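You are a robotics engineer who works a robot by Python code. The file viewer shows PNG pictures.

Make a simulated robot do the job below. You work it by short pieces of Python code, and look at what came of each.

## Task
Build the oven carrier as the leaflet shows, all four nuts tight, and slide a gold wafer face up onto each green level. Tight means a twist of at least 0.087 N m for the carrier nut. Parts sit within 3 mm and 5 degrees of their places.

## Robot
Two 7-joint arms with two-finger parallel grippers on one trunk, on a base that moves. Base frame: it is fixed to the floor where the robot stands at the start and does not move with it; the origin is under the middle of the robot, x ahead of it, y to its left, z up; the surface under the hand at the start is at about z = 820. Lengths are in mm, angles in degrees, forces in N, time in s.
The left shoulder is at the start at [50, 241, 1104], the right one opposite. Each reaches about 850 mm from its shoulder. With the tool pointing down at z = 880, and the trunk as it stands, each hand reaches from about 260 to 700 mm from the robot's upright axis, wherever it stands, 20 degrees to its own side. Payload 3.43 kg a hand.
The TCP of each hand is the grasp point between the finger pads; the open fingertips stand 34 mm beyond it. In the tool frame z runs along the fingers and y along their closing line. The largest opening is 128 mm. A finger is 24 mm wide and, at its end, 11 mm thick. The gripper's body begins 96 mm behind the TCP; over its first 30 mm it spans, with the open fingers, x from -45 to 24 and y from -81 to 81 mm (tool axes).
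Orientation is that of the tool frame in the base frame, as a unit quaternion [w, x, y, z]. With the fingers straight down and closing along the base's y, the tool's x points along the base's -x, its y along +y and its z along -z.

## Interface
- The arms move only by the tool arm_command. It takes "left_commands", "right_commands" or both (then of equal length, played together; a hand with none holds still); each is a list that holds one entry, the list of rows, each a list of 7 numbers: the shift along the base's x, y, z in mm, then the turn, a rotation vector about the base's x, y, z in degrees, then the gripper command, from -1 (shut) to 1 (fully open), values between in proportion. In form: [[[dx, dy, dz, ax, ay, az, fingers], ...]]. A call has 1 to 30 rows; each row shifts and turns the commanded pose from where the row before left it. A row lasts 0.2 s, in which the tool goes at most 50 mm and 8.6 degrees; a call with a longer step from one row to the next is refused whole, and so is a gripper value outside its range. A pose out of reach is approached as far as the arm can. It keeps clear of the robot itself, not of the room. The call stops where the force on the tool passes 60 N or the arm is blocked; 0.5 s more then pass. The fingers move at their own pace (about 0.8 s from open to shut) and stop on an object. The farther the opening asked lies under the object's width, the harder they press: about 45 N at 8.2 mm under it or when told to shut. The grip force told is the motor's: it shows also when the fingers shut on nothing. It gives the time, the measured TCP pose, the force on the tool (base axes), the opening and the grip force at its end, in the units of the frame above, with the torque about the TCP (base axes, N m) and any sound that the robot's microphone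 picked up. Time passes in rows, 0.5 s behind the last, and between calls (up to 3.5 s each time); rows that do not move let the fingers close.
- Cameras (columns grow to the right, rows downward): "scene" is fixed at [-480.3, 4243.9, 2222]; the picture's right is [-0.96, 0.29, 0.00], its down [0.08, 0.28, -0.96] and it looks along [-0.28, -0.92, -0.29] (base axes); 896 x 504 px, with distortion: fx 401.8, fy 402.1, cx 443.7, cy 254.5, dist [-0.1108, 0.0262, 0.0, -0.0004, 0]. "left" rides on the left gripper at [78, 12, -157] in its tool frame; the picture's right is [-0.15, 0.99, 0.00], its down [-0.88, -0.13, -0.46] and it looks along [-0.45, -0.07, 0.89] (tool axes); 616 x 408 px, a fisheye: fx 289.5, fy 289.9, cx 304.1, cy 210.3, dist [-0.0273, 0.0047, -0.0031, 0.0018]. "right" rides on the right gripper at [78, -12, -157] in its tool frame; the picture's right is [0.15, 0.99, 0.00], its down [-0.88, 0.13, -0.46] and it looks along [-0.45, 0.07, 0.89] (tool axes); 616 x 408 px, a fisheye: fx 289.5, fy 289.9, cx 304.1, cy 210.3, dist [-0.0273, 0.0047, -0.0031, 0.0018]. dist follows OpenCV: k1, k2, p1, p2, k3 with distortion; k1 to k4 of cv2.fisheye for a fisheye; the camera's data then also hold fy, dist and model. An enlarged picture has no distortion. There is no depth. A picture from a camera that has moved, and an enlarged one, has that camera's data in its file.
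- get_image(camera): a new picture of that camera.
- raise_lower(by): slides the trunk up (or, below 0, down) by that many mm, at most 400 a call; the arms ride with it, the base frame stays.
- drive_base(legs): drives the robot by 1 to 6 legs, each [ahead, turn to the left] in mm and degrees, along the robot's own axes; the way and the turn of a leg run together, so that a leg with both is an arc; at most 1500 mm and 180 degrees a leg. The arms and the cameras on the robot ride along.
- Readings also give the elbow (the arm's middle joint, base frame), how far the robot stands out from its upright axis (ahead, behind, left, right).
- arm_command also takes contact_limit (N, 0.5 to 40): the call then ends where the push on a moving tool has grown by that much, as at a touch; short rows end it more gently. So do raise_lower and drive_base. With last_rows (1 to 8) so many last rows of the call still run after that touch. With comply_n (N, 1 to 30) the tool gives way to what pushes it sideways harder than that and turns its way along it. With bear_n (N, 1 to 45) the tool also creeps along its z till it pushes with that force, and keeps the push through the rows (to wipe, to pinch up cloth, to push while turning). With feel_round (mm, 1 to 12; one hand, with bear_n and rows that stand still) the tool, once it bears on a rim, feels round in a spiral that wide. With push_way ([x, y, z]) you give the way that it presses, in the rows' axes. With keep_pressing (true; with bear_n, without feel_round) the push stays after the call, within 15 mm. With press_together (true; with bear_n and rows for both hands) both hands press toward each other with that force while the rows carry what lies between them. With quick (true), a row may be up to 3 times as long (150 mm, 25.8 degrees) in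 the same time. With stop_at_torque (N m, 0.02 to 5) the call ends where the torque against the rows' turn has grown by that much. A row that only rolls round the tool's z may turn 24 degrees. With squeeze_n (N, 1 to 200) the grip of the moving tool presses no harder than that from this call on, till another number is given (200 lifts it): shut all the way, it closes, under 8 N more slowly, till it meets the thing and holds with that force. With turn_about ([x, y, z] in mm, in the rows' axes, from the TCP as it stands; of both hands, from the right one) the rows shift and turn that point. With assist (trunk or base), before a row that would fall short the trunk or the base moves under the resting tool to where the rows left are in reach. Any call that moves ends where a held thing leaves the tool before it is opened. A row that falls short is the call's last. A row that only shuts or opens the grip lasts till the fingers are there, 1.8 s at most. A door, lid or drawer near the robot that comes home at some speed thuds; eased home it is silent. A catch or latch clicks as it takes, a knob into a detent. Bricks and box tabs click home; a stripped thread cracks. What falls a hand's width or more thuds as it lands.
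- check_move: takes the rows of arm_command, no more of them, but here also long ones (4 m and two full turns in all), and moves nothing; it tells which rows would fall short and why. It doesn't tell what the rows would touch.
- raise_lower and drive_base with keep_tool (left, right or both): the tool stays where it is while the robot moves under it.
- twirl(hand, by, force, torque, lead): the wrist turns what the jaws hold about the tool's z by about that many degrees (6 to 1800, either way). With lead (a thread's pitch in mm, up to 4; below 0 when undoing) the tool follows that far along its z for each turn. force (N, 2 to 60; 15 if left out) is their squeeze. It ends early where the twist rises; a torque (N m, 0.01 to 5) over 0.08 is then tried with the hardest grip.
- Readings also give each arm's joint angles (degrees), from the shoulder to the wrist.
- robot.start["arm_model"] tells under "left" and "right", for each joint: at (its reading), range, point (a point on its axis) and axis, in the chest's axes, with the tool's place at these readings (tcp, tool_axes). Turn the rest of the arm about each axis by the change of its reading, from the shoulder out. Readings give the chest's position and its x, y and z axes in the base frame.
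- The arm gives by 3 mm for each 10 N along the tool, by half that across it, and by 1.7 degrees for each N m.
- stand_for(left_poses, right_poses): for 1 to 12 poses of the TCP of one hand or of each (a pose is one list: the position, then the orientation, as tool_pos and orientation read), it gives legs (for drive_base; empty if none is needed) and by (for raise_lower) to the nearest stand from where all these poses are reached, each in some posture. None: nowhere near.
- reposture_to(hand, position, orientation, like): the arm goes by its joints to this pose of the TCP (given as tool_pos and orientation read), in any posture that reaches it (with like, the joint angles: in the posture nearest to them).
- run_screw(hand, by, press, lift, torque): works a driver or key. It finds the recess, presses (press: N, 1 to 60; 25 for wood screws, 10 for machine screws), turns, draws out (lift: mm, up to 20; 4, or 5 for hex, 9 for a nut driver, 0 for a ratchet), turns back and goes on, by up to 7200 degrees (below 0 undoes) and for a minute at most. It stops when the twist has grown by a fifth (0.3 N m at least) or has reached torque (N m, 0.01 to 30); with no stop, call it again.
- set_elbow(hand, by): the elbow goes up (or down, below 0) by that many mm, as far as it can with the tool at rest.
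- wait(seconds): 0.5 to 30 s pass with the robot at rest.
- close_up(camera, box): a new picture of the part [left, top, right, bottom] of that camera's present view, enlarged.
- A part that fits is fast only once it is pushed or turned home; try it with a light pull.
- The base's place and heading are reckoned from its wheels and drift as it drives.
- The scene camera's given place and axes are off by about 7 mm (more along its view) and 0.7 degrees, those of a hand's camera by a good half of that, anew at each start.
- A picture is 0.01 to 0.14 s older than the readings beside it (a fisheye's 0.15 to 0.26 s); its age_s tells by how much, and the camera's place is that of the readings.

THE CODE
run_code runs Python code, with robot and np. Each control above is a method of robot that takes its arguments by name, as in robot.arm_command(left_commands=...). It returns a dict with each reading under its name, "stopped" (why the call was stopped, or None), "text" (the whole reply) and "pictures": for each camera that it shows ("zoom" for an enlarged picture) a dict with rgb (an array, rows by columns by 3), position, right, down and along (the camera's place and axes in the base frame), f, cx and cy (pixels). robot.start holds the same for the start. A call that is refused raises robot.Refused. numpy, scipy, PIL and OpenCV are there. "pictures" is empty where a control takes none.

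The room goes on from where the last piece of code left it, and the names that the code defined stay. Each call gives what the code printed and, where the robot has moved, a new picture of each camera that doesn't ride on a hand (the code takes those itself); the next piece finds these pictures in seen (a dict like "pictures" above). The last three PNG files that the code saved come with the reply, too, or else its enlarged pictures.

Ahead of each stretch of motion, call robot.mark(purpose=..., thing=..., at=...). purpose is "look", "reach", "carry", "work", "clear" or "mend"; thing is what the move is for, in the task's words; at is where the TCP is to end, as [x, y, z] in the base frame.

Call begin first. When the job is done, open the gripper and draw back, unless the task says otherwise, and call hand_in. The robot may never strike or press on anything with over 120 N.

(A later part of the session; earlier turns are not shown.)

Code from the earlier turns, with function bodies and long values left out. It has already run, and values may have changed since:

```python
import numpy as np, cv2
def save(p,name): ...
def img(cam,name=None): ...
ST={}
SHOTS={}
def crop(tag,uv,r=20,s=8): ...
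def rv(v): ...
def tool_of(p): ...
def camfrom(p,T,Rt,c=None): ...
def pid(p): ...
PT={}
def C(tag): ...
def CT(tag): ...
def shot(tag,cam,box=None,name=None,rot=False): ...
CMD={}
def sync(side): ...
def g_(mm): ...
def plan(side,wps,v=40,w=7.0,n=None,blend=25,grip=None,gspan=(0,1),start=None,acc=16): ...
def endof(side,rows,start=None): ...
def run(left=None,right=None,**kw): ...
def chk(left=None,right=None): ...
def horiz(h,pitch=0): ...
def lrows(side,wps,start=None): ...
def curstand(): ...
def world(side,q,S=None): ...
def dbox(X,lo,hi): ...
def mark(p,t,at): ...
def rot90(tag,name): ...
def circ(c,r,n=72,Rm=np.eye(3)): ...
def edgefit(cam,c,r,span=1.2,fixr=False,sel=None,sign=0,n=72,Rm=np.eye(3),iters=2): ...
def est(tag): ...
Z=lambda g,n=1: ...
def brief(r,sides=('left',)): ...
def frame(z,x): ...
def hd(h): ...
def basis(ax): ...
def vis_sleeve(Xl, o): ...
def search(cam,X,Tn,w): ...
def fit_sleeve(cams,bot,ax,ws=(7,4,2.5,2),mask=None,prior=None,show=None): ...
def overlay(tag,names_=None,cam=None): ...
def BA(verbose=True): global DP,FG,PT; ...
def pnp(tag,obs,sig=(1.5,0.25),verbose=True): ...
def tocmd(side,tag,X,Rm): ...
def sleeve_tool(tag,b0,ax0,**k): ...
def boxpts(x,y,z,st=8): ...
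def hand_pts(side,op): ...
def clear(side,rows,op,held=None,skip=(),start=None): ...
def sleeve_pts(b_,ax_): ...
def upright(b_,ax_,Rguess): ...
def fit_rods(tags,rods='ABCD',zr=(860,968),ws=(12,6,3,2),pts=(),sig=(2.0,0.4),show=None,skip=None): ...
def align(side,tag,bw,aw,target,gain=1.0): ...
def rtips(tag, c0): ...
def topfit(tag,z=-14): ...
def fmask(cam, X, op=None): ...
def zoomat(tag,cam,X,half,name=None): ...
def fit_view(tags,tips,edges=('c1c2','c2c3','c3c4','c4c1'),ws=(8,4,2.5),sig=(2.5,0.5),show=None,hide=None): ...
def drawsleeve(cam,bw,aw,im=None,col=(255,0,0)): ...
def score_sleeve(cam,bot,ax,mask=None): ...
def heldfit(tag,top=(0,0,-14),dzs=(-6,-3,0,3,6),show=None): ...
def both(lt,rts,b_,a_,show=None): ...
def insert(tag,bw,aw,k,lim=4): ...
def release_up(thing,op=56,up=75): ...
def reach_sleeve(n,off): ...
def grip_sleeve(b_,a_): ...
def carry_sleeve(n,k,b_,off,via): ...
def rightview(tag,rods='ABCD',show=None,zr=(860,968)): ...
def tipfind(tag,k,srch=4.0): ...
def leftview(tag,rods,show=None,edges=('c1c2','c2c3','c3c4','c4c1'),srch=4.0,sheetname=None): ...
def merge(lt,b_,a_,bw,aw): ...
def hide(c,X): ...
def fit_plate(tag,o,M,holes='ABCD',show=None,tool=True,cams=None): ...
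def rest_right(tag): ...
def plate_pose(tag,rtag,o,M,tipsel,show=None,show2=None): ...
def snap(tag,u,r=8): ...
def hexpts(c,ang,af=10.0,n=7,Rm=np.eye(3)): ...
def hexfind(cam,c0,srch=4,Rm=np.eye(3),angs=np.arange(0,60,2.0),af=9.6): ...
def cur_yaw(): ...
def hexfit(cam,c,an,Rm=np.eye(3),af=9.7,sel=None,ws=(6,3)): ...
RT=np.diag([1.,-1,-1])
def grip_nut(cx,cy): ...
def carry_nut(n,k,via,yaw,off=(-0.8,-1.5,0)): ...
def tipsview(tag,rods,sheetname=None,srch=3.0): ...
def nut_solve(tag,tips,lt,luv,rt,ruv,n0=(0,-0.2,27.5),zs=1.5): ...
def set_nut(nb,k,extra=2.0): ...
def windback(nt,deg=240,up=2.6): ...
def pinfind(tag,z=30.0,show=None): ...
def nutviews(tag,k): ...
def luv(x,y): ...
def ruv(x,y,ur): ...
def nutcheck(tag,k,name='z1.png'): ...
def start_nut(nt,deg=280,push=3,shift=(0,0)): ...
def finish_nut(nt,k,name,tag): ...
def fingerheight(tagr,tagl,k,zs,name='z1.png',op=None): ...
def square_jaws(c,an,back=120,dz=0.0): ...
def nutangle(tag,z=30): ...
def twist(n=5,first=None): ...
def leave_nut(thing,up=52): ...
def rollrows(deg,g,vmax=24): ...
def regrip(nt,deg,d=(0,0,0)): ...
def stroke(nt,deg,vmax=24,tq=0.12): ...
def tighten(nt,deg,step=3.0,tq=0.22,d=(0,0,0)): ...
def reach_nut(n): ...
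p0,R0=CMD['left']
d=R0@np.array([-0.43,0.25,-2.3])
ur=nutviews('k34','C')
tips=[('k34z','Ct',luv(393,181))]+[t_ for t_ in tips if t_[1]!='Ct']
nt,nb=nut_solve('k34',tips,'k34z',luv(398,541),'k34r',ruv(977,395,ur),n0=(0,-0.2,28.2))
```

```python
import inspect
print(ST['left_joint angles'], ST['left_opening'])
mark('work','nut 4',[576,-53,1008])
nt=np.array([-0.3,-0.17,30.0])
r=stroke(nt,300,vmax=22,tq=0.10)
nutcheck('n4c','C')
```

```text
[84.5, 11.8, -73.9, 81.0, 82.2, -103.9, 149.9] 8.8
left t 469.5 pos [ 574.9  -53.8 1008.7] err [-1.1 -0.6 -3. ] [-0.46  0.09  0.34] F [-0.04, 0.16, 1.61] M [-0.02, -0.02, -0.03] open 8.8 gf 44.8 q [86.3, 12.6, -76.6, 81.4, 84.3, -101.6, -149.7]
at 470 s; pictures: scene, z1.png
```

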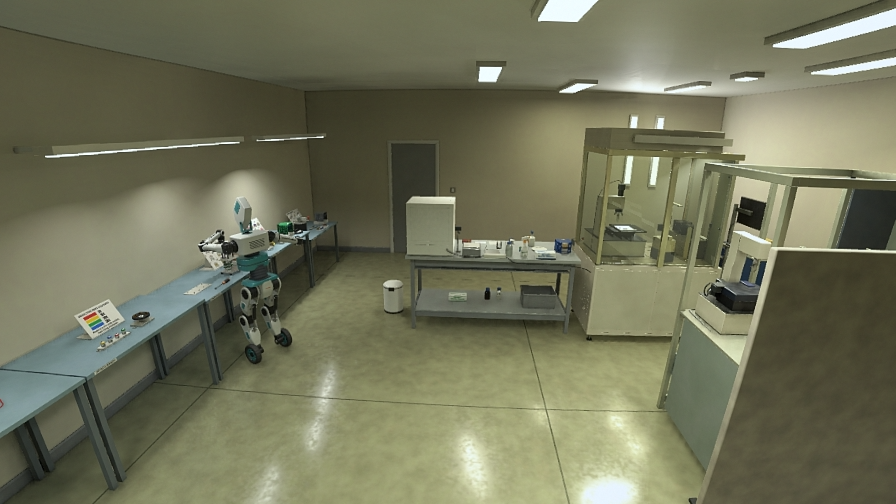

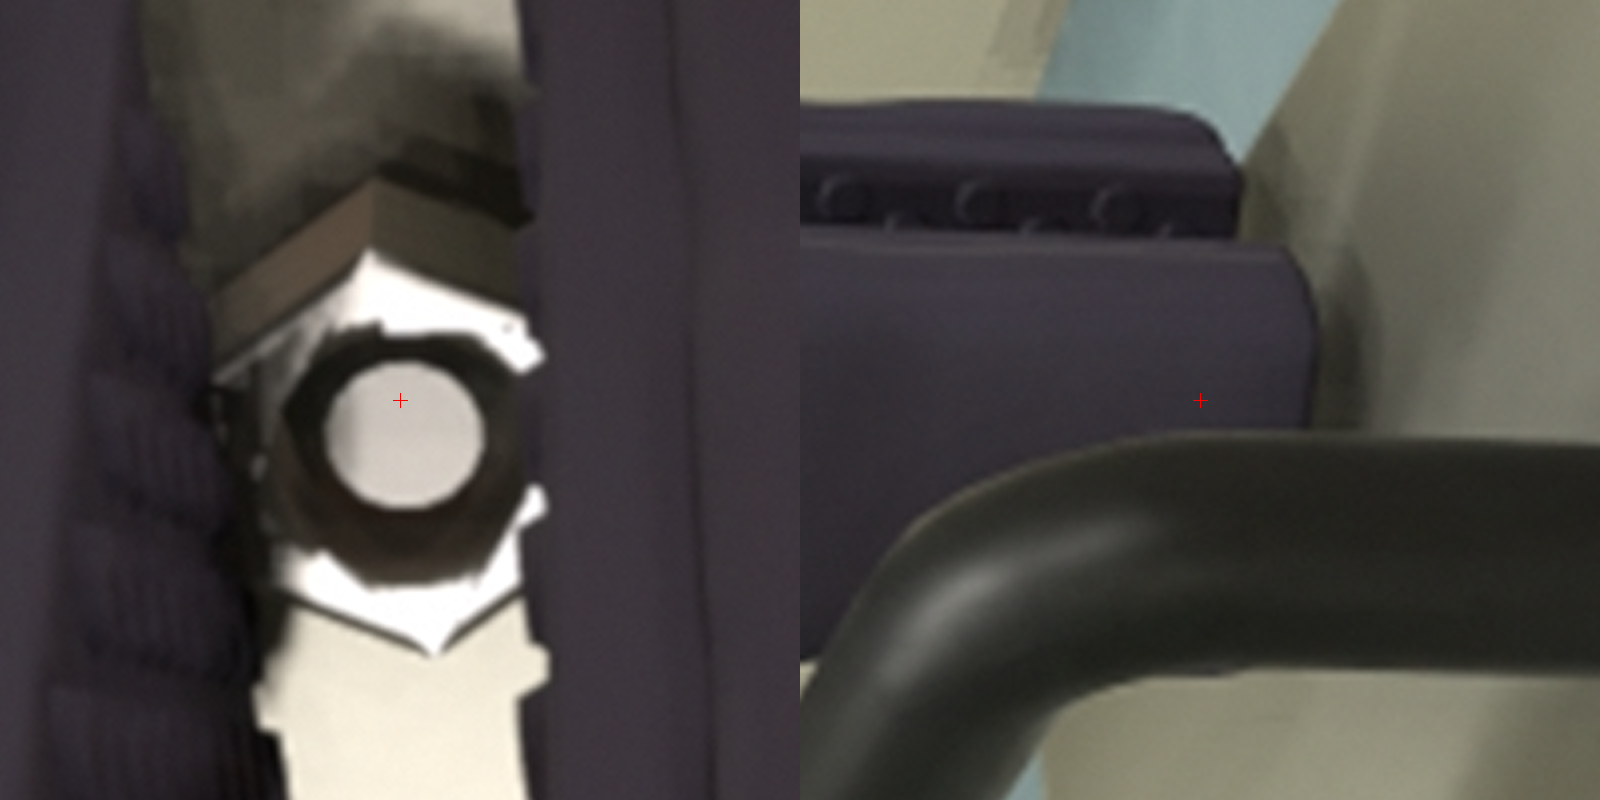

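```python
print(CMD['left'][0])
r=regrip(nt,300,d=(0,0,0.5))
r=stroke(nt,300,vmax=22,tq=0.10)
nutcheck('n4d','C')
```

```text
[ 575.439  -53.883 1008.809]
left t 474.7 pos [ 574.5  -53.5 1008.9] err [-0.9  0.4 -0.4] [ 0.26  0.06 -0.17] F [-0.12, 0.3, -0.04] M [0.01, -0.01, 0.02] open 8.8 gf 44.9 q [86.2, 12.3, -75.9, 81.0, 84.3, -102.5, 150.0]
left t 478.5 pos [ 574.7  -52.8 1007.5] err [-0.7  1.1 -1.8] [ 0.12  0.09 -0.02] F [-0.03, 0.24, 2.01] M [0.08, -0.06, 0.01] open 8.8 gf 45.0 q [86.8, 12.6, -76.9, 81.2, 84.9, -101.6, -149.8]
at 479 s; pictures: scene, z1.png
```

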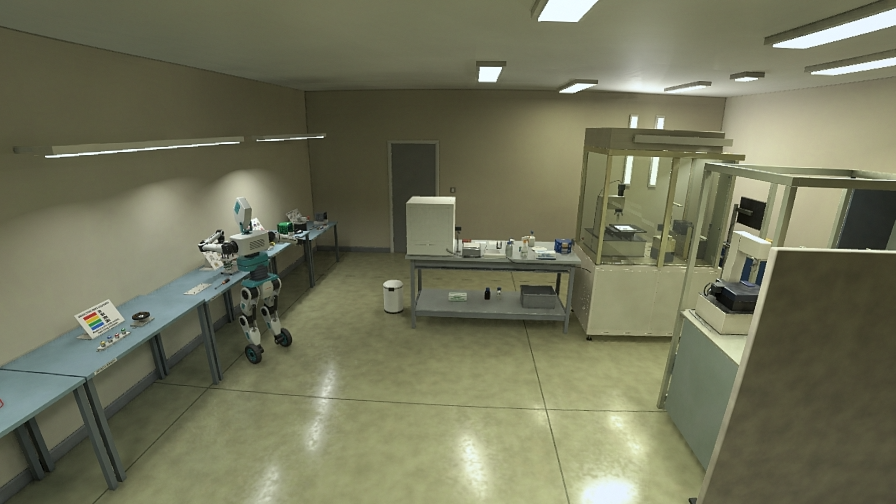

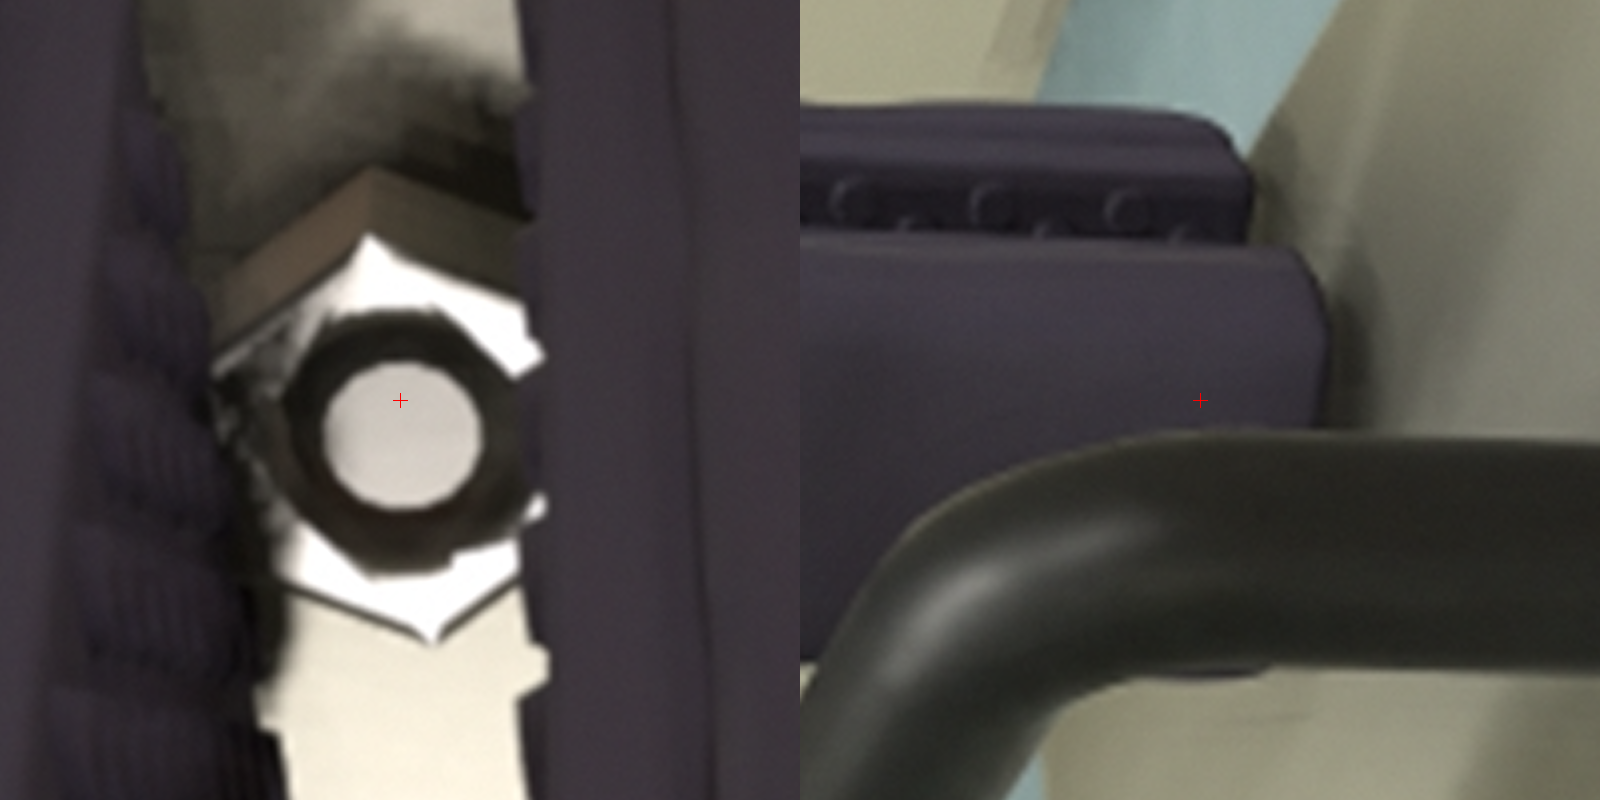

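```python
print(CMD['left'][0])
r=regrip(nt,300,d=(0,0,0.7))
r=stroke(nt,300,vmax=22,tq=0.10)
nutcheck('n4e','C')
```

```text
[ 575.597  -52.406 1008.146]
left t 483.5 pos [ 574.5  -52.6 1007. ] err [-1.1 -0.2 -1.8] [ 0.3  -0.14  0.25] F [-0.47, 0.31, 0.18] M [0.03, 0.03, 0.01] open 8.8 gf 45.3 q [86.3, 12.3, -76.6, 80.9, 84.4, -102.0, 150.3]
left t 487.2 pos [ 575.3  -53.4 1007.5] err [-0.3 -1.  -1.3] [ 0.31 -0.11 -0.13] F [-0.42, 1.07, 0.64] M [0.07, 0.01, 0.01] open 8.8 gf 44.9 q [86.7, 12.4, -77.4, 80.9, 84.9, -101.4, -150.0]
at 487 s; pictures: scene, z1.png
```

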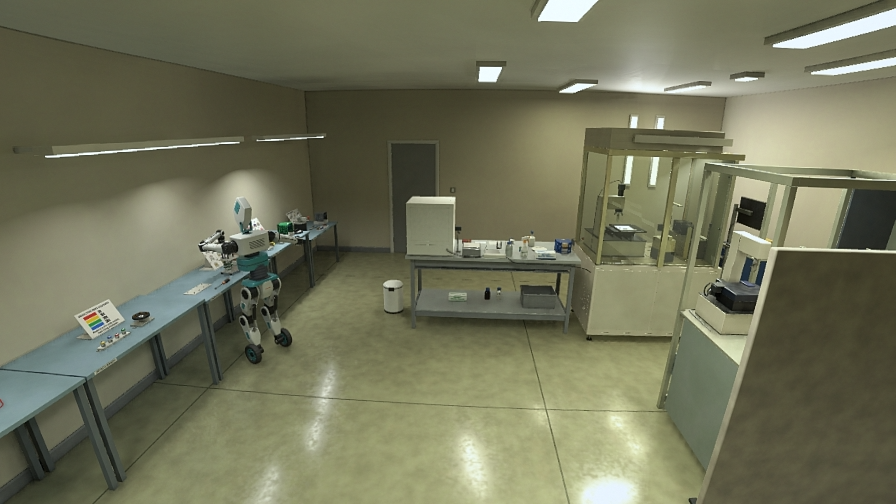

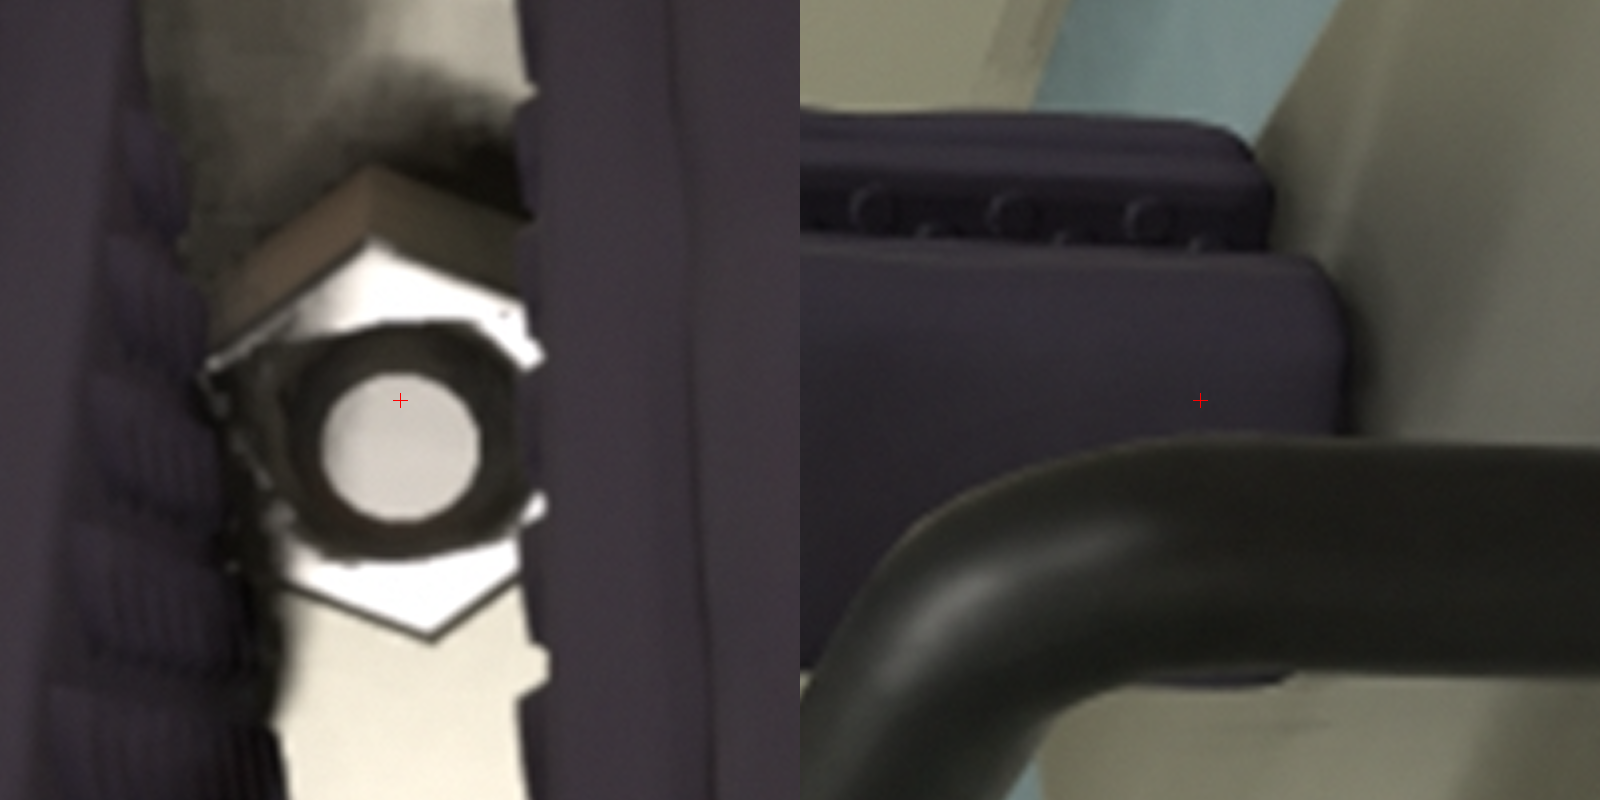

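```python
print(CMD['left'][0])
r=regrip(nt,300,d=(0,0,1.2))
r=stroke(nt,300,vmax=16,tq=0.10)
nutcheck('n4f','C')
```

```text
[ 575.966  -53.298 1007.076]
left t 492.3 pos [ 575.2  -53.2 1007.8] err [-0.8  0.1 -0.5] [-0.12  0.32  0.12] F [-0.15, 1.0, 0.2] M [-0.01, 0.03, 0.0] open 8.8 gf 45.1 q [85.2, 12.4, -75.7, 81.2, 83.4, -102.2, 150.1]
left t 496.7 pos [ 575.3  -53.4 1007.1] err [-0.7 -0.1 -1.2] [ 0.06 -0.17 30.98] F [1.0, 0.9, 0.9] M [-0.09, 0.04, 0.02] open 8.8 gf 44.8 q [86.1, 12.3, -77.1, 81.0, 84.3, -101.5, -119.0]
STOP: stopped in row 19 (left hand): the torque grew by the amount asked; the commanded pose is now the measured one ['stopped in row 19 (left hand): the torque grew by the amount asked; the commanded pose is now the measured one']
at 497 s; pictures: scene, z1.png
```

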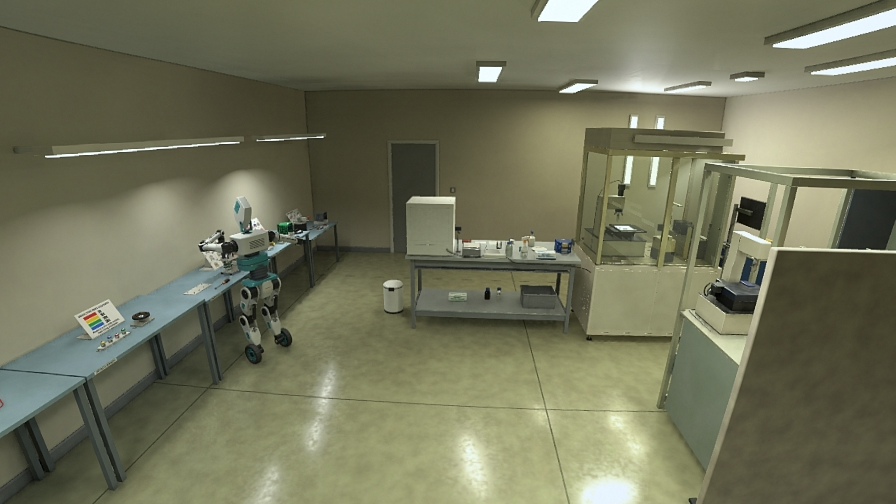

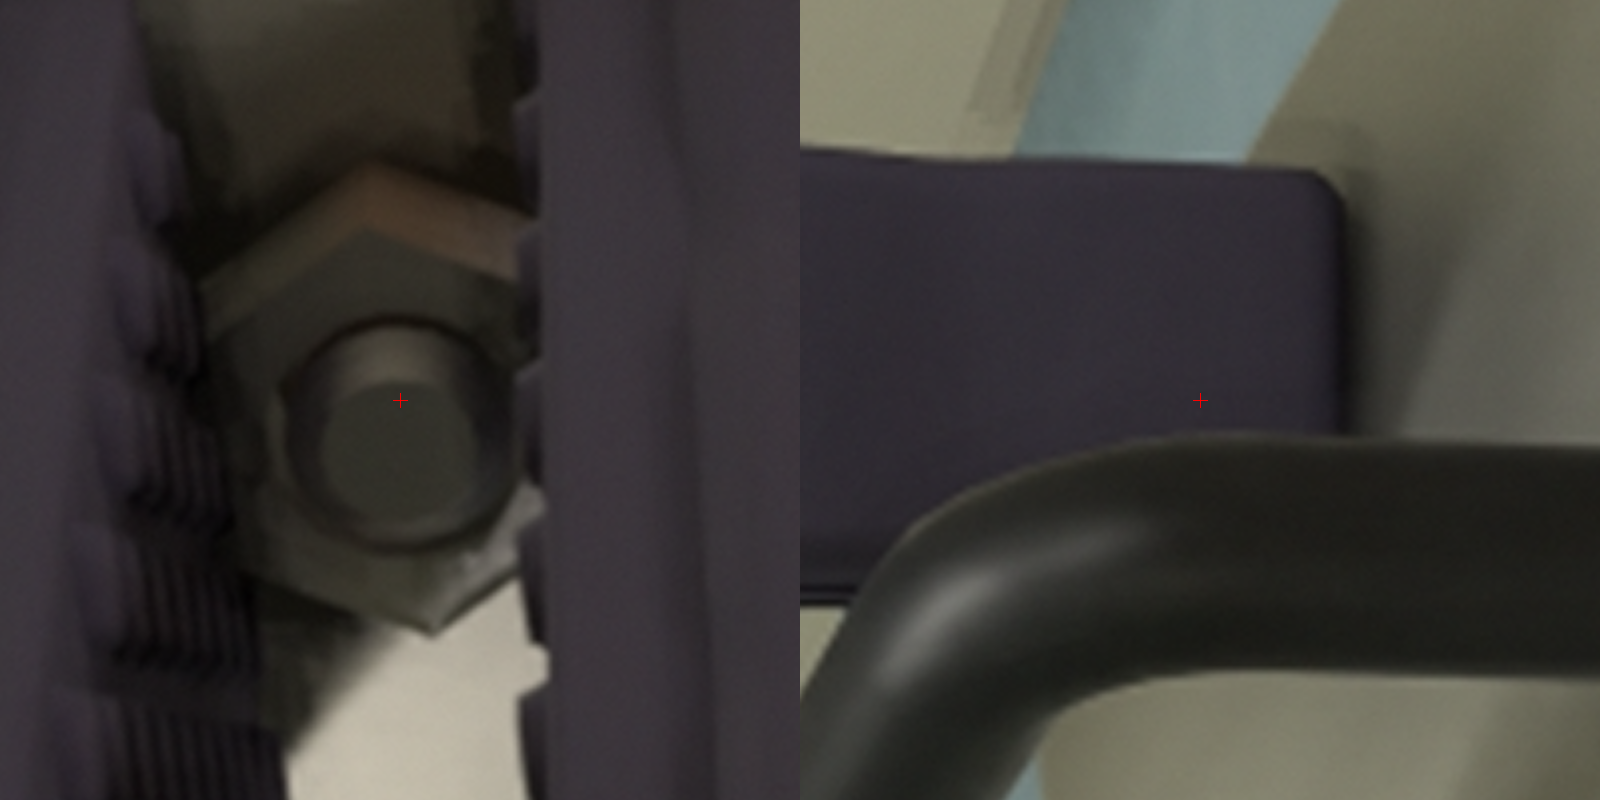

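```python
t=tighten(nt,39,d=(0,0,0.4))
nutcheck('n4g','C')
```

```text
left t 502.0 pos [ 575.1  -53.5 1007. ] err [-0.8 -0.3 -0.1] [0.25 0.04 0.28] F [0.6, 0.2, 0.1] M [0.04, 0.11, 0.22] open 8.9 gf 44.6 q [86.3, 12.3, -77.4, 81.0, 84.4, -101.4, -157.7]
twist [0.22, 0.09, 0.09, 0.12] mean 0.13 open 8.9
at 503 s; pictures: scene, z1.png
```

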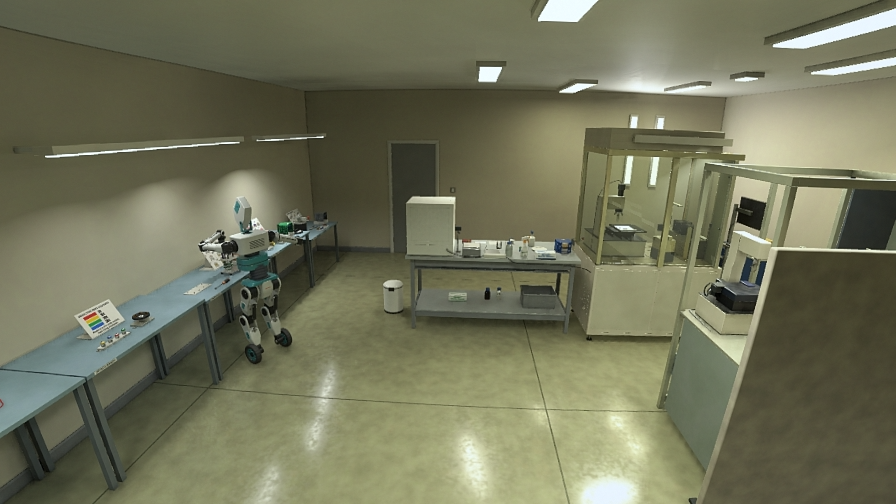

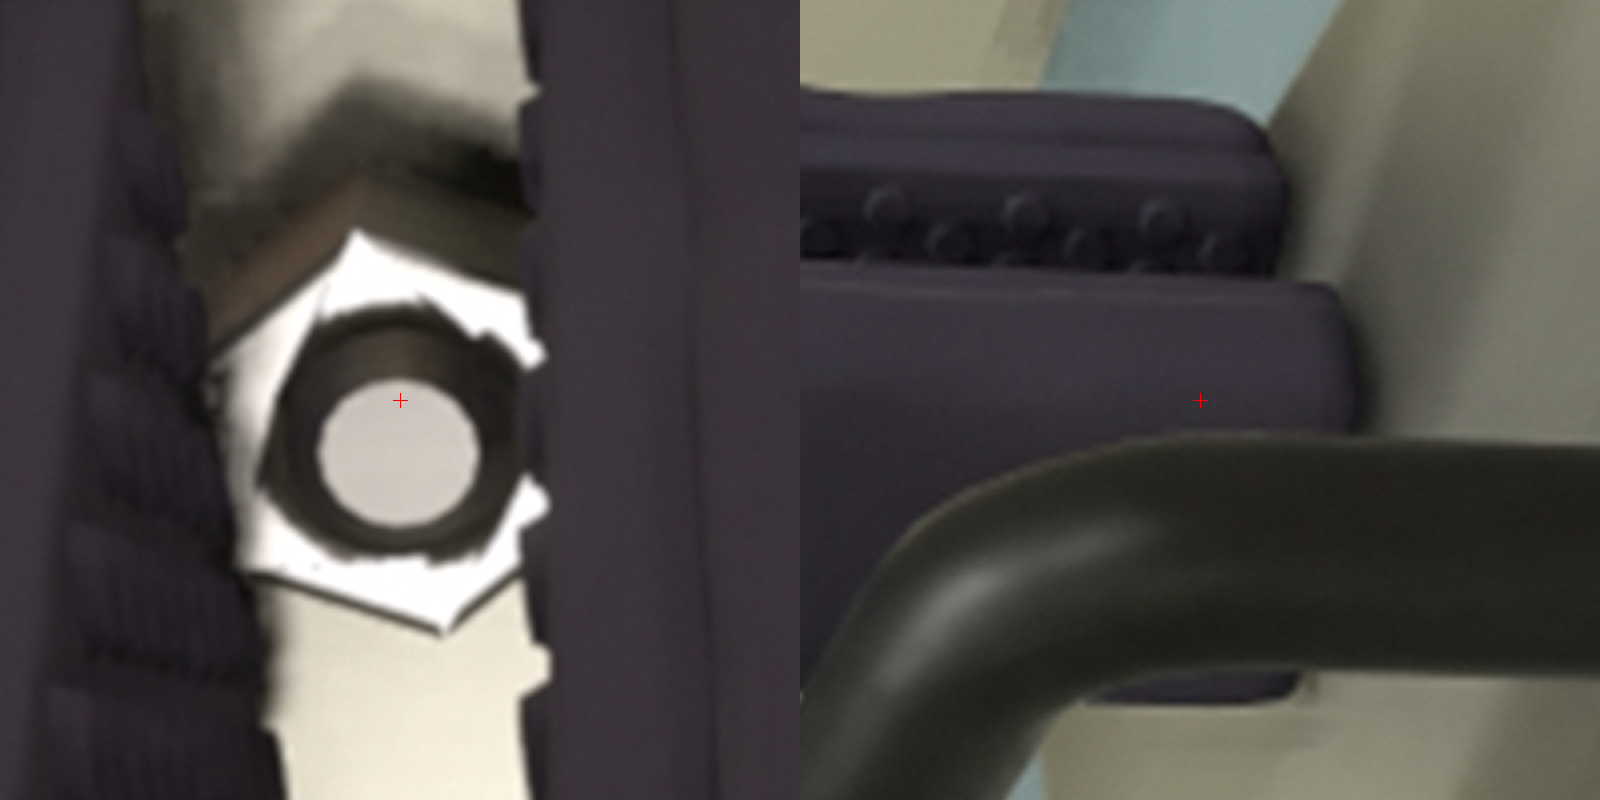

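```python
t=tighten(nt,9,step=2.25,tq=0.25)
nutcheck('n4h','C')
```

```text
left t 504.7 pos [ 575.1  -53.4 1007. ] err [-0.8 -0.2 -0.1] [ 0.17 -0.21  0.27] F [-0.3, -0.9, 0.1] M [-0.01, -0.05, 0.13] open 8.9 gf 45.0 q [87.0, 12.5, -78.7, 81.2, 85.2, -100.4, -166.4]
twist [0.13, 0.09, 0.1, 0.11] mean 0.108 open 8.9
at 506 s; pictures: scene, z1.png
```

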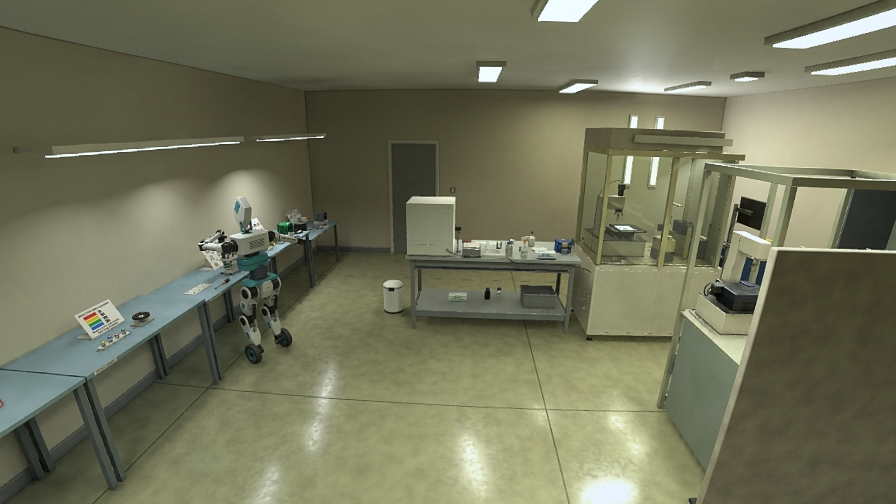

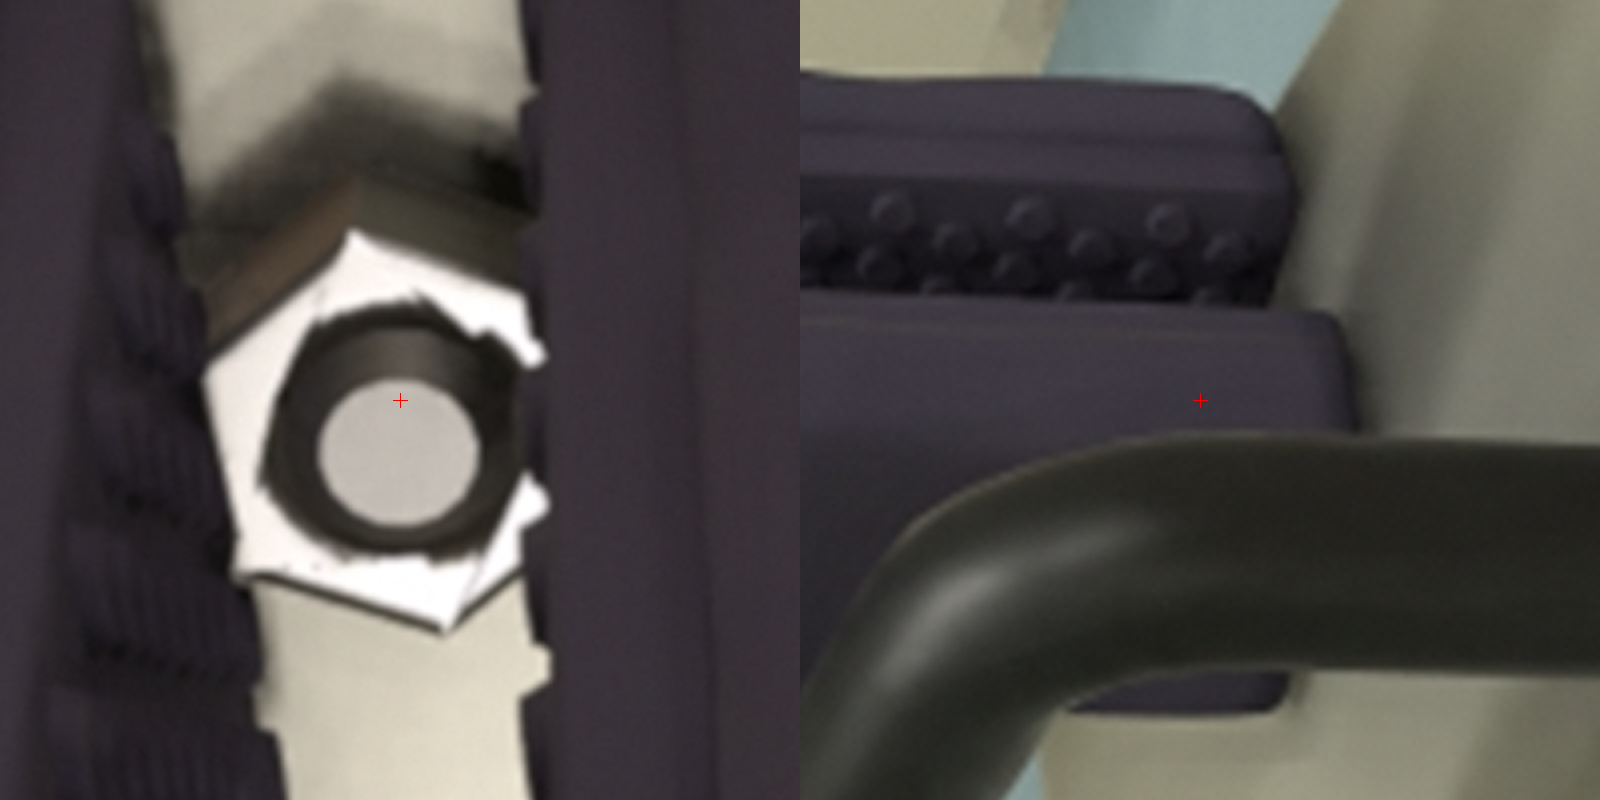

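```python
r=regrip(nt,60,d=(0,0,0.3))
t=tighten(nt,21,step=2.6,tq=0.25)
nutcheck('n4i','C')
```

```text
left t 509.4 pos [ 575.7  -53.5 1007. ] err [-0.2 -0.3 -0.4] [-0.02  0.25  0.29] F [0.11, 0.08, 0.27] M [-0.08, 0.05, 0.08] open 8.9 gf 45.0 q [85.4, 12.3, -76.1, 80.9, 83.6, -102.1, -107.1]
left t 513.0 pos [ 575.4  -53.5 1007. ] err [-0.5 -0.3 -0.4] [0.19 0.07 0.24] F [0.3, 0.6, 0.4] M [-0.01, 0.05, 0.15] open 9.1 gf 45.0 q [85.7, 12.4, -76.6, 81.2, 83.8, -101.8, -127.6]
twist [0.15, 0.15, 0.11, 0.2] mean 0.152 open 9.0
at 515 s; pictures: scene, z1.png
```

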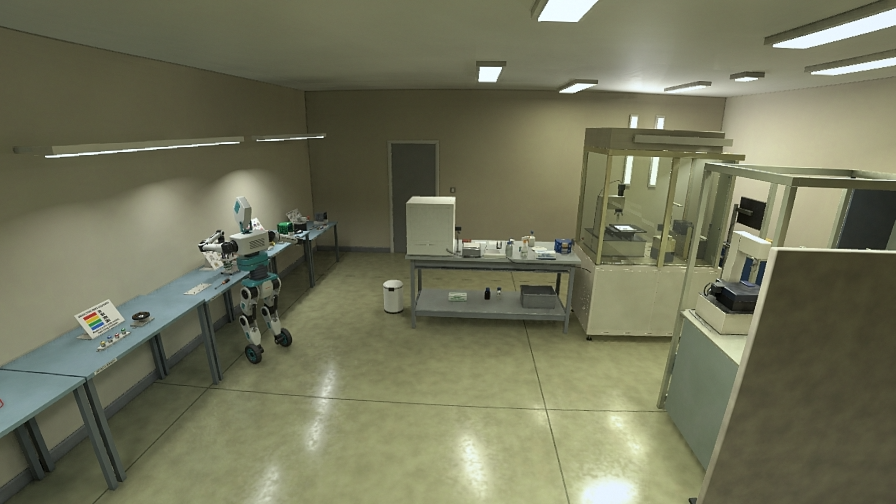

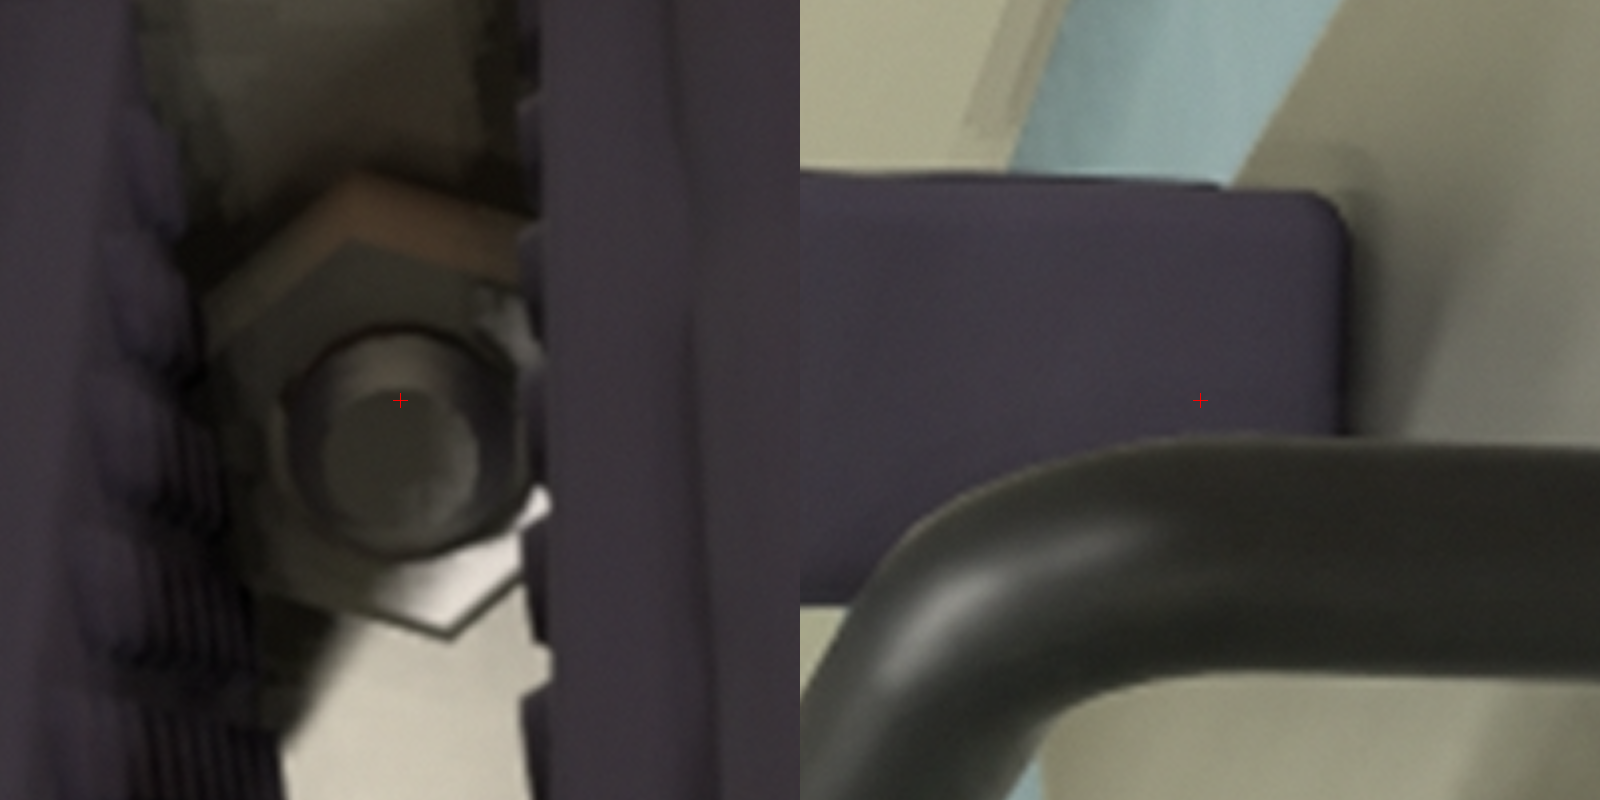

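```python
for k,p in SHOTS.items():
    if p['cam']=='left' and p.get('stand')==1:
        x=p['Rt'][:,0]; print(k,p['rgb'].shape[:2],p['tcp'].round(0),round(np.degrees(np.arctan2(-x[1],-x[0]))),p['open'],end=' | ')
```

```text
Traceback (most recent call last):
  File "code125", line 3, in <module>
    x=p['Rt'][:,0]; print(k,p['rgb'].shape[:2],p['tcp'].round(0),round(np.degrees(np.arctan2(-x[1],-x[0]))),p['open'],end=' | ')
                                                                                                            ~^^^^^^^^
KeyError: 'open'
at 515 s; pictures: none, as the robot has not moved
```

```python
for k,p in SHOTS.items():
    if p['cam']=='left' and p.get('stand')==1:
        x=p['Rt'][:,0]; print(k,p['rgb'].shape[:2],p['tcp'].round(0),round(np.degrees(np.arctan2(-x[1],-x[0]))),p.get('open'),end=' | ')
```

```text
tray_l1 (616, 616) [ 652.  223. 1180.] -45 None | car_l1 (616, 616) [ 652.  223. 1180.] -45 None | plate_l1 (616, 616) [ 652.  223. 1180.] -45 None | fingA_l1 (616, 616) [ 652.  223. 1180.] -45 None | fingB_l1 (616, 616) [ 652.  223. 1180.] -45 None | s1_l1 (616, 616) [ 652.  223. 1180.] -45 None | l2 (408, 616) [ 736.  272. 1038.] -60 128.1 | tray_l2a (616, 616) [ 736.  272. 1038.] -60 128.1 | tray_l2b (616, 616) [ 736.  272. 1038.] -60 128.1 | plate_l2 (616, 616) [ 736.  272. 1038.] -60 128.1 | car_l2 (616, 616) [ 736.  272. 1038.] -60 128.1 | g1 (616, 616) [734. 269. 934.] -60 96.0 | g1b (616, 616) [733. 270. 935.] -60 34.5 | c1_l (616, 616) [ 711.  225. 1106.] -60 18.7 | m1 (408, 616) [ 711.  225. 1106.] -60 18.7 | m1z (616, 616) [ 711.  225. 1106.] -60 18.7 | m2 (616, 616) [ 711.  225. 1106.] -60 18.7 | m3 (616, 616) [ 711.  225. 1106.] -60 18.7 | m4 (408, 616) [544. 184. 916.] 177 56.4 | m4z (616, 616) [544. 184. 916.] 177 56.4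 | m4a (616, 616) [544. 184. 916.] 177 56.4 | m4b (616, 616) [544. 184. 916.] 177 56.4 | m6z (616, 616) [562. 181. 857.] 177 56.4 | m7z (616, 616) [564. 182. 857.] 177 32.0 | p1 (408, 616) [ 583.  -33. 1080.] -108 32.0 | p1l (616, 616) [ 583.  -33. 1080.] -108 32.0 | p1l2 (616, 616) [ 583.  -33. 1080.] -108 32.0 | p1l3 (616, 616) [ 583.  -33. 1080.] -108 32.0 | p2l (616, 616) [ 581.  -35. 1072.] -110 32.0 | p2l2 (616, 616) [ 581.  -35. 1072.] -110 32.0 | p2l3 (616, 616) [ 581.  -35. 1072.] -110 32.0 | p3l (616, 616) [582. -35. 939.] -111 32.0 | g2 (616, 616) [758. 340. 934.] -60 55.8 | g2b (616, 616) [757. 336. 932.] -60 34.6 | g2c (616, 616) [758. 336. 965.] -60 34.6 | b1 (408, 616) [ 530. -124. 1098.] -60 34.6 | b1l (616, 616) [ 530. -124. 1098.] -60 34.6 | b1:A (616, 616) [ 530. -124. 1098.] -60 34.6 | b1:C (616, 616) [ 530. -124. 1098.] -60 34.6 | b1:w (616, 616) [ 530. -124. 1098.] -60 34.6 | b1h (616, 616) [ 530. -124. 1098.] -60 34.6 | b1h2 (616, 616) [ 530. -124. 1098.] -60 34.6 | gs3 (616, 616) [783. 401. 935.] -60 56.4 | a1 (408, 616) [ 436. -113. 1095.] -60 34.5 | a1:B (616, 616) [ 436. -113. 1095.] -60 34.5 | a1:C (616, 616) [ 436. -113. 1095.] -60 34.5 | a1:D (616, 616) [ 436. -113. 1095.] -60 34.5 | a1:w (616, 616) [ 436. -113. 1095.] -60 34.5 | a1h (616, 616) [ 436. -113. 1095.] -60 34.5 | gs4 (616, 616) [806. 468. 933.] -60 56.4 | n0 (408, 616) [806. 468. 933.] -60 56.4 | n0:n2 (616, 616) [806. 468. 933.] -60 56.4 | n0:n3 (616, 616) [806. 468. 933.] -60 56.4 | n0:n4 (616, 616) [806. 468. 933.] -60 56.4 | d1 (408, 616) [ 522.   27. 1094.] -60 34.7 | d1:A (616, 616) [ 522.   27. 1094.] -60 34.7 | d1:B (616, 616) [ 522.   27. 1094.] -60 34.7 | d1:C (616, 616) [ 522.   27. 1094.] -60 34.7 | d1:w (616, 616) [ 522.   27. 1094.] -60 34.7 | d1h (616, 616) [ 522.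   27. 1094.] -60 34.7 | t1 (408, 616) [975. 277. 870.] 70 39.7 | t1:P (616, 616) [975. 277. 870.] 70 39.7 | t1:hA (616, 616) [975. 277. 870.] 70 39.7 | t1:hB (616, 616) [975. 277. 870.] 70 39.7 | t1:hC (616, 616) [975. 277. 870.] 70 39.7 | t1:hD (616, 616) [975. 277. 870.] 70 39.7 | t2 (408, 616) [976. 277. 871.] 70 11.0 | t2:P (616, 616) [976. 277. 871.] 70 11.0 | t2:hA (616, 616) [976. 277. 871.] 70 11.0 | t2:hB (616, 616) [976. 277. 871.] 70 11.0 | t2:hC (616, 616) [976. 277. 871.] 70 11.0 | t2:hD (616, 616) [976. 277. 871.] 70 11.0 | t3 (408, 616) [ 515.  -64. 1035.] -122 11.0 | t3:P (616, 616) [ 515.  -64. 1035.] -122 11.0 | t3:hA (616, 616) [ 515.  -64. 1035.] -122 11.0 | t3:hB (616, 616) [ 515.  -64. 1035.] -122 11.0 | t3:hC (616, 616) [ 515.  -64. 1035.] -122 11.0 | t3:hD (616, 616) [ 515.  -64. 1035.] -122 11.0 | t4 (616, 616) [ 514.  -64. 1019.] -122 11.0 | k1 (408, 616) [669. 296. 867.] 40 24.8 | k1z (616, 616) [669. 296. 867.] 40 24.8 | k1w (616, 616) [669. 296. 867.] 40 24.8 | k2z (616, 616) [668. 296. 867.] 40 9.1 | k3 (408, 616) [ 522.   27. 1031.] 35 9.1 | k3z (616, 616) [ 522.   27. 1031.] 35 9.1 | k3:B (616, 616) [ 522.   27. 1031.] 35 9.1 | k3:C (616, 616) [ 522.   27. 1031.] 35 9.1 | k3:D (616, 616) [ 522.   27. 1031.] 35 9.1 | k4z (616, 616) [ 524.   27. 1010.] 35 9.1 | k5z (616, 616) [ 524.   27. 1009.] 115 9.1 | k6z (616, 616) [ 524.   27. 1011.] -5 19.1 | k7z (616, 616) [ 522.   27. 1008.] -146 17.2 | k8z (616, 616) [694. 360. 868.] 40 24.1 | k9 (408, 616) [ 532. -123. 1031.] 30 9.3 | k9z (616, 616) [ 532. -123. 1031.] 30 9.3 | k9:A (616, 616) [ 532. -123. 1031.] 30 9.3 | k9:B (616, 616) [ 532. -123. 1031.] 30 9.3 | k9:C (616, 616) [ 532. -123. 1031.] 30 9.3 | leaf4 (616, 616) [ 532. -123. 1031.] 30 9.3 | k10z (616, 616) [ 531. -125. 1010.] 30 9.3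 | k11z (616, 616) [ 532. -126. 1010.] 110 9.3 | k12az (616, 616) [ 532. -125. 1011.] -10 19.4 | k12bz (616, 616) [ 532. -125. 1007.] 157 17.2 | k13z (616, 616) [ 533. -124. 1007.] -65 17.2 | k14z (616, 616) [ 532. -126. 1007.] 105 16.3 | k15z (616, 616) [ 534. -125. 1007.] -132 16.5 | k16z (616, 616) [ 532. -124. 1008.] -134 9.0 | k17z (616, 616) [ 532. -124. 1008.] -137 9.0 | k18z (616, 616) [ 532. -124. 1008.] -152 9.1 | k19z (616, 616) [ 532. -124. 1008.] -157 9.1 | k21z (616, 616) [717. 426. 870.] 40 24.0 | k22 (408, 616) [ 436. -114. 1032.] 38 9.3 | k22z (616, 616) [ 436. -114. 1032.] 38 9.3 | k22:A (616, 616) [ 436. -114. 1032.] 38 9.3 | k22:B (616, 616) [ 436. -114. 1032.] 38 9.3 | k23z (616, 616) [ 436. -115. 1012.] 38 9.3 | k24z (616, 616) [ 437. -115. 1011.] 98 9.3 | k25z (616, 616) [ 437. -116. 1009.] 38 9.2 | k26z (616, 616) [ 436. -115. 1009.] 98 9.2 | k27z (616, 616) [ 436. -115. 1011.] 39 8.9 | k28z (616, 616) [ 436. -114. 1009.] 38 8.9 | k29z (616, 616) [ 436. -115. 1008.] 38 9.0 | k30z (616, 616) [ 437. -115. 1008.] 128 9.0 | k31z (616, 616) [ 437. -116. 1007.] 90 9.1 | k32z (616, 616) [ 437. -116. 1007.] 75 9.1 | k33z (616, 616) [738. 490. 874.] 39 23.8 | k33b (616, 616) [738. 490. 874.] 39 23.8 | k33c (616, 616) [740. 492. 865.] 39 22.5 | k34 (408, 616) [ 575.  -53. 1032.] 38 9.2 | k34z (616, 616) [ 575.  -53. 1032.] 38 9.2 | k34:B (616, 616) [ 575.  -53. 1032.] 38 9.2 | k34:C (616, 616) [ 575.  -53. 1032.] 38 9.2 | k34:D (616, 616) [ 575.  -53. 1032.] 38 9.2 | leaf5 (616, 616) [ 575.  -53. 1032.] 38 9.2 | k35z (616, 616) [ 575.  -54. 1009.] 38 9.2 | k36z (616, 616) [ 576.  -53. 1009.] 97 9.2 | k37z (616, 616) [ 575.  -53. 1011.] 38 8.8 | n4cz (616, 616) [ 575.  -54. 1009.] 98 8.8 | n4dz (616, 616) [ 575.  -53. 1008.] 98 8.8 | n4ez (616, 616) [ 575.  -53.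 1008.] 98 8.8 | n4fz (616, 616) [ 575.  -53. 1007.] 129 8.8 | n4gz (616, 616) [ 575.  -53. 1007.] 90 8.9 | n4hz (616, 616) [ 575.  -53. 1007.] 81 8.9 | n4iz (616, 616) [ 575.  -54. 1007.] 120 9.0 |
at 515 s; pictures: none, as the robot has not moved
```

```python
def hexof(tag,z=30):
    ct=CT(tag); c,an,sc,v=hexfind(ct,[0,0,z],Rm=RT,srch=2.5,af=9.8); c,an,af,e=hexfit(ct,c,an,RT)
    x=tool_of(SHOTS[tag])[1][:,0]; yw=np.degrees(np.arctan2(-x[1],-x[0])); print(tag,'nut at',c.round(2),'to jaws',round((an-30+30)%60-30,1),'world',round((an+yw)%60,1),'af',round(af,2),'e',round(e,2),'yaw',round(yw,1)); return c,an
tg=['k7z','k19z','k32z','n4ez','n4gz','n4hz','n4iz']
for t in tg: hexof(t)
save(np.vstack([np.hstack([crop(t,(292,440),100,2) for t in tg[:4]]),np.hstack([crop(t,(292,440),100,2) for t in tg[3:]])]),'z1.png')
```

```text
k7z nut at [-0.36 -0.27 30.  ] to jaws -1.3 world 2.8 af 9.72 e 0.32 yaw -145.9
k19z nut at [ 1.58  0.21 30.  ] to jaws -1.4 world 51.7 af 9.74 e 0.51 yaw -156.8
k32z nut at [-0.72 -0.11 30.  ] to jaws 2.6 world 47.3 af 9.3 e 0.12 yaw 74.7
n4ez nut at [-0.3  -0.22 30.  ] to jaws -1.5 world 6.1 af 9.32 e 0.26 yaw 97.6
n4gz nut at [-0.14 -0.11 30.  ] to jaws 2.7 world 2.3 af 9.31 e 0.17 yaw 89.6
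n4hz nut at [-0.11 -0.12 30.  ] to jaws 3.0 world 53.9 af 9.32 e 0.1 yaw 80.9
n4iz nut at [-0.45 -1.38 30.  ] to jaws -21.8 world 8.2 af 9.5 e 0.53 yaw 120.0
at 515 s; pictures: z1.png
```

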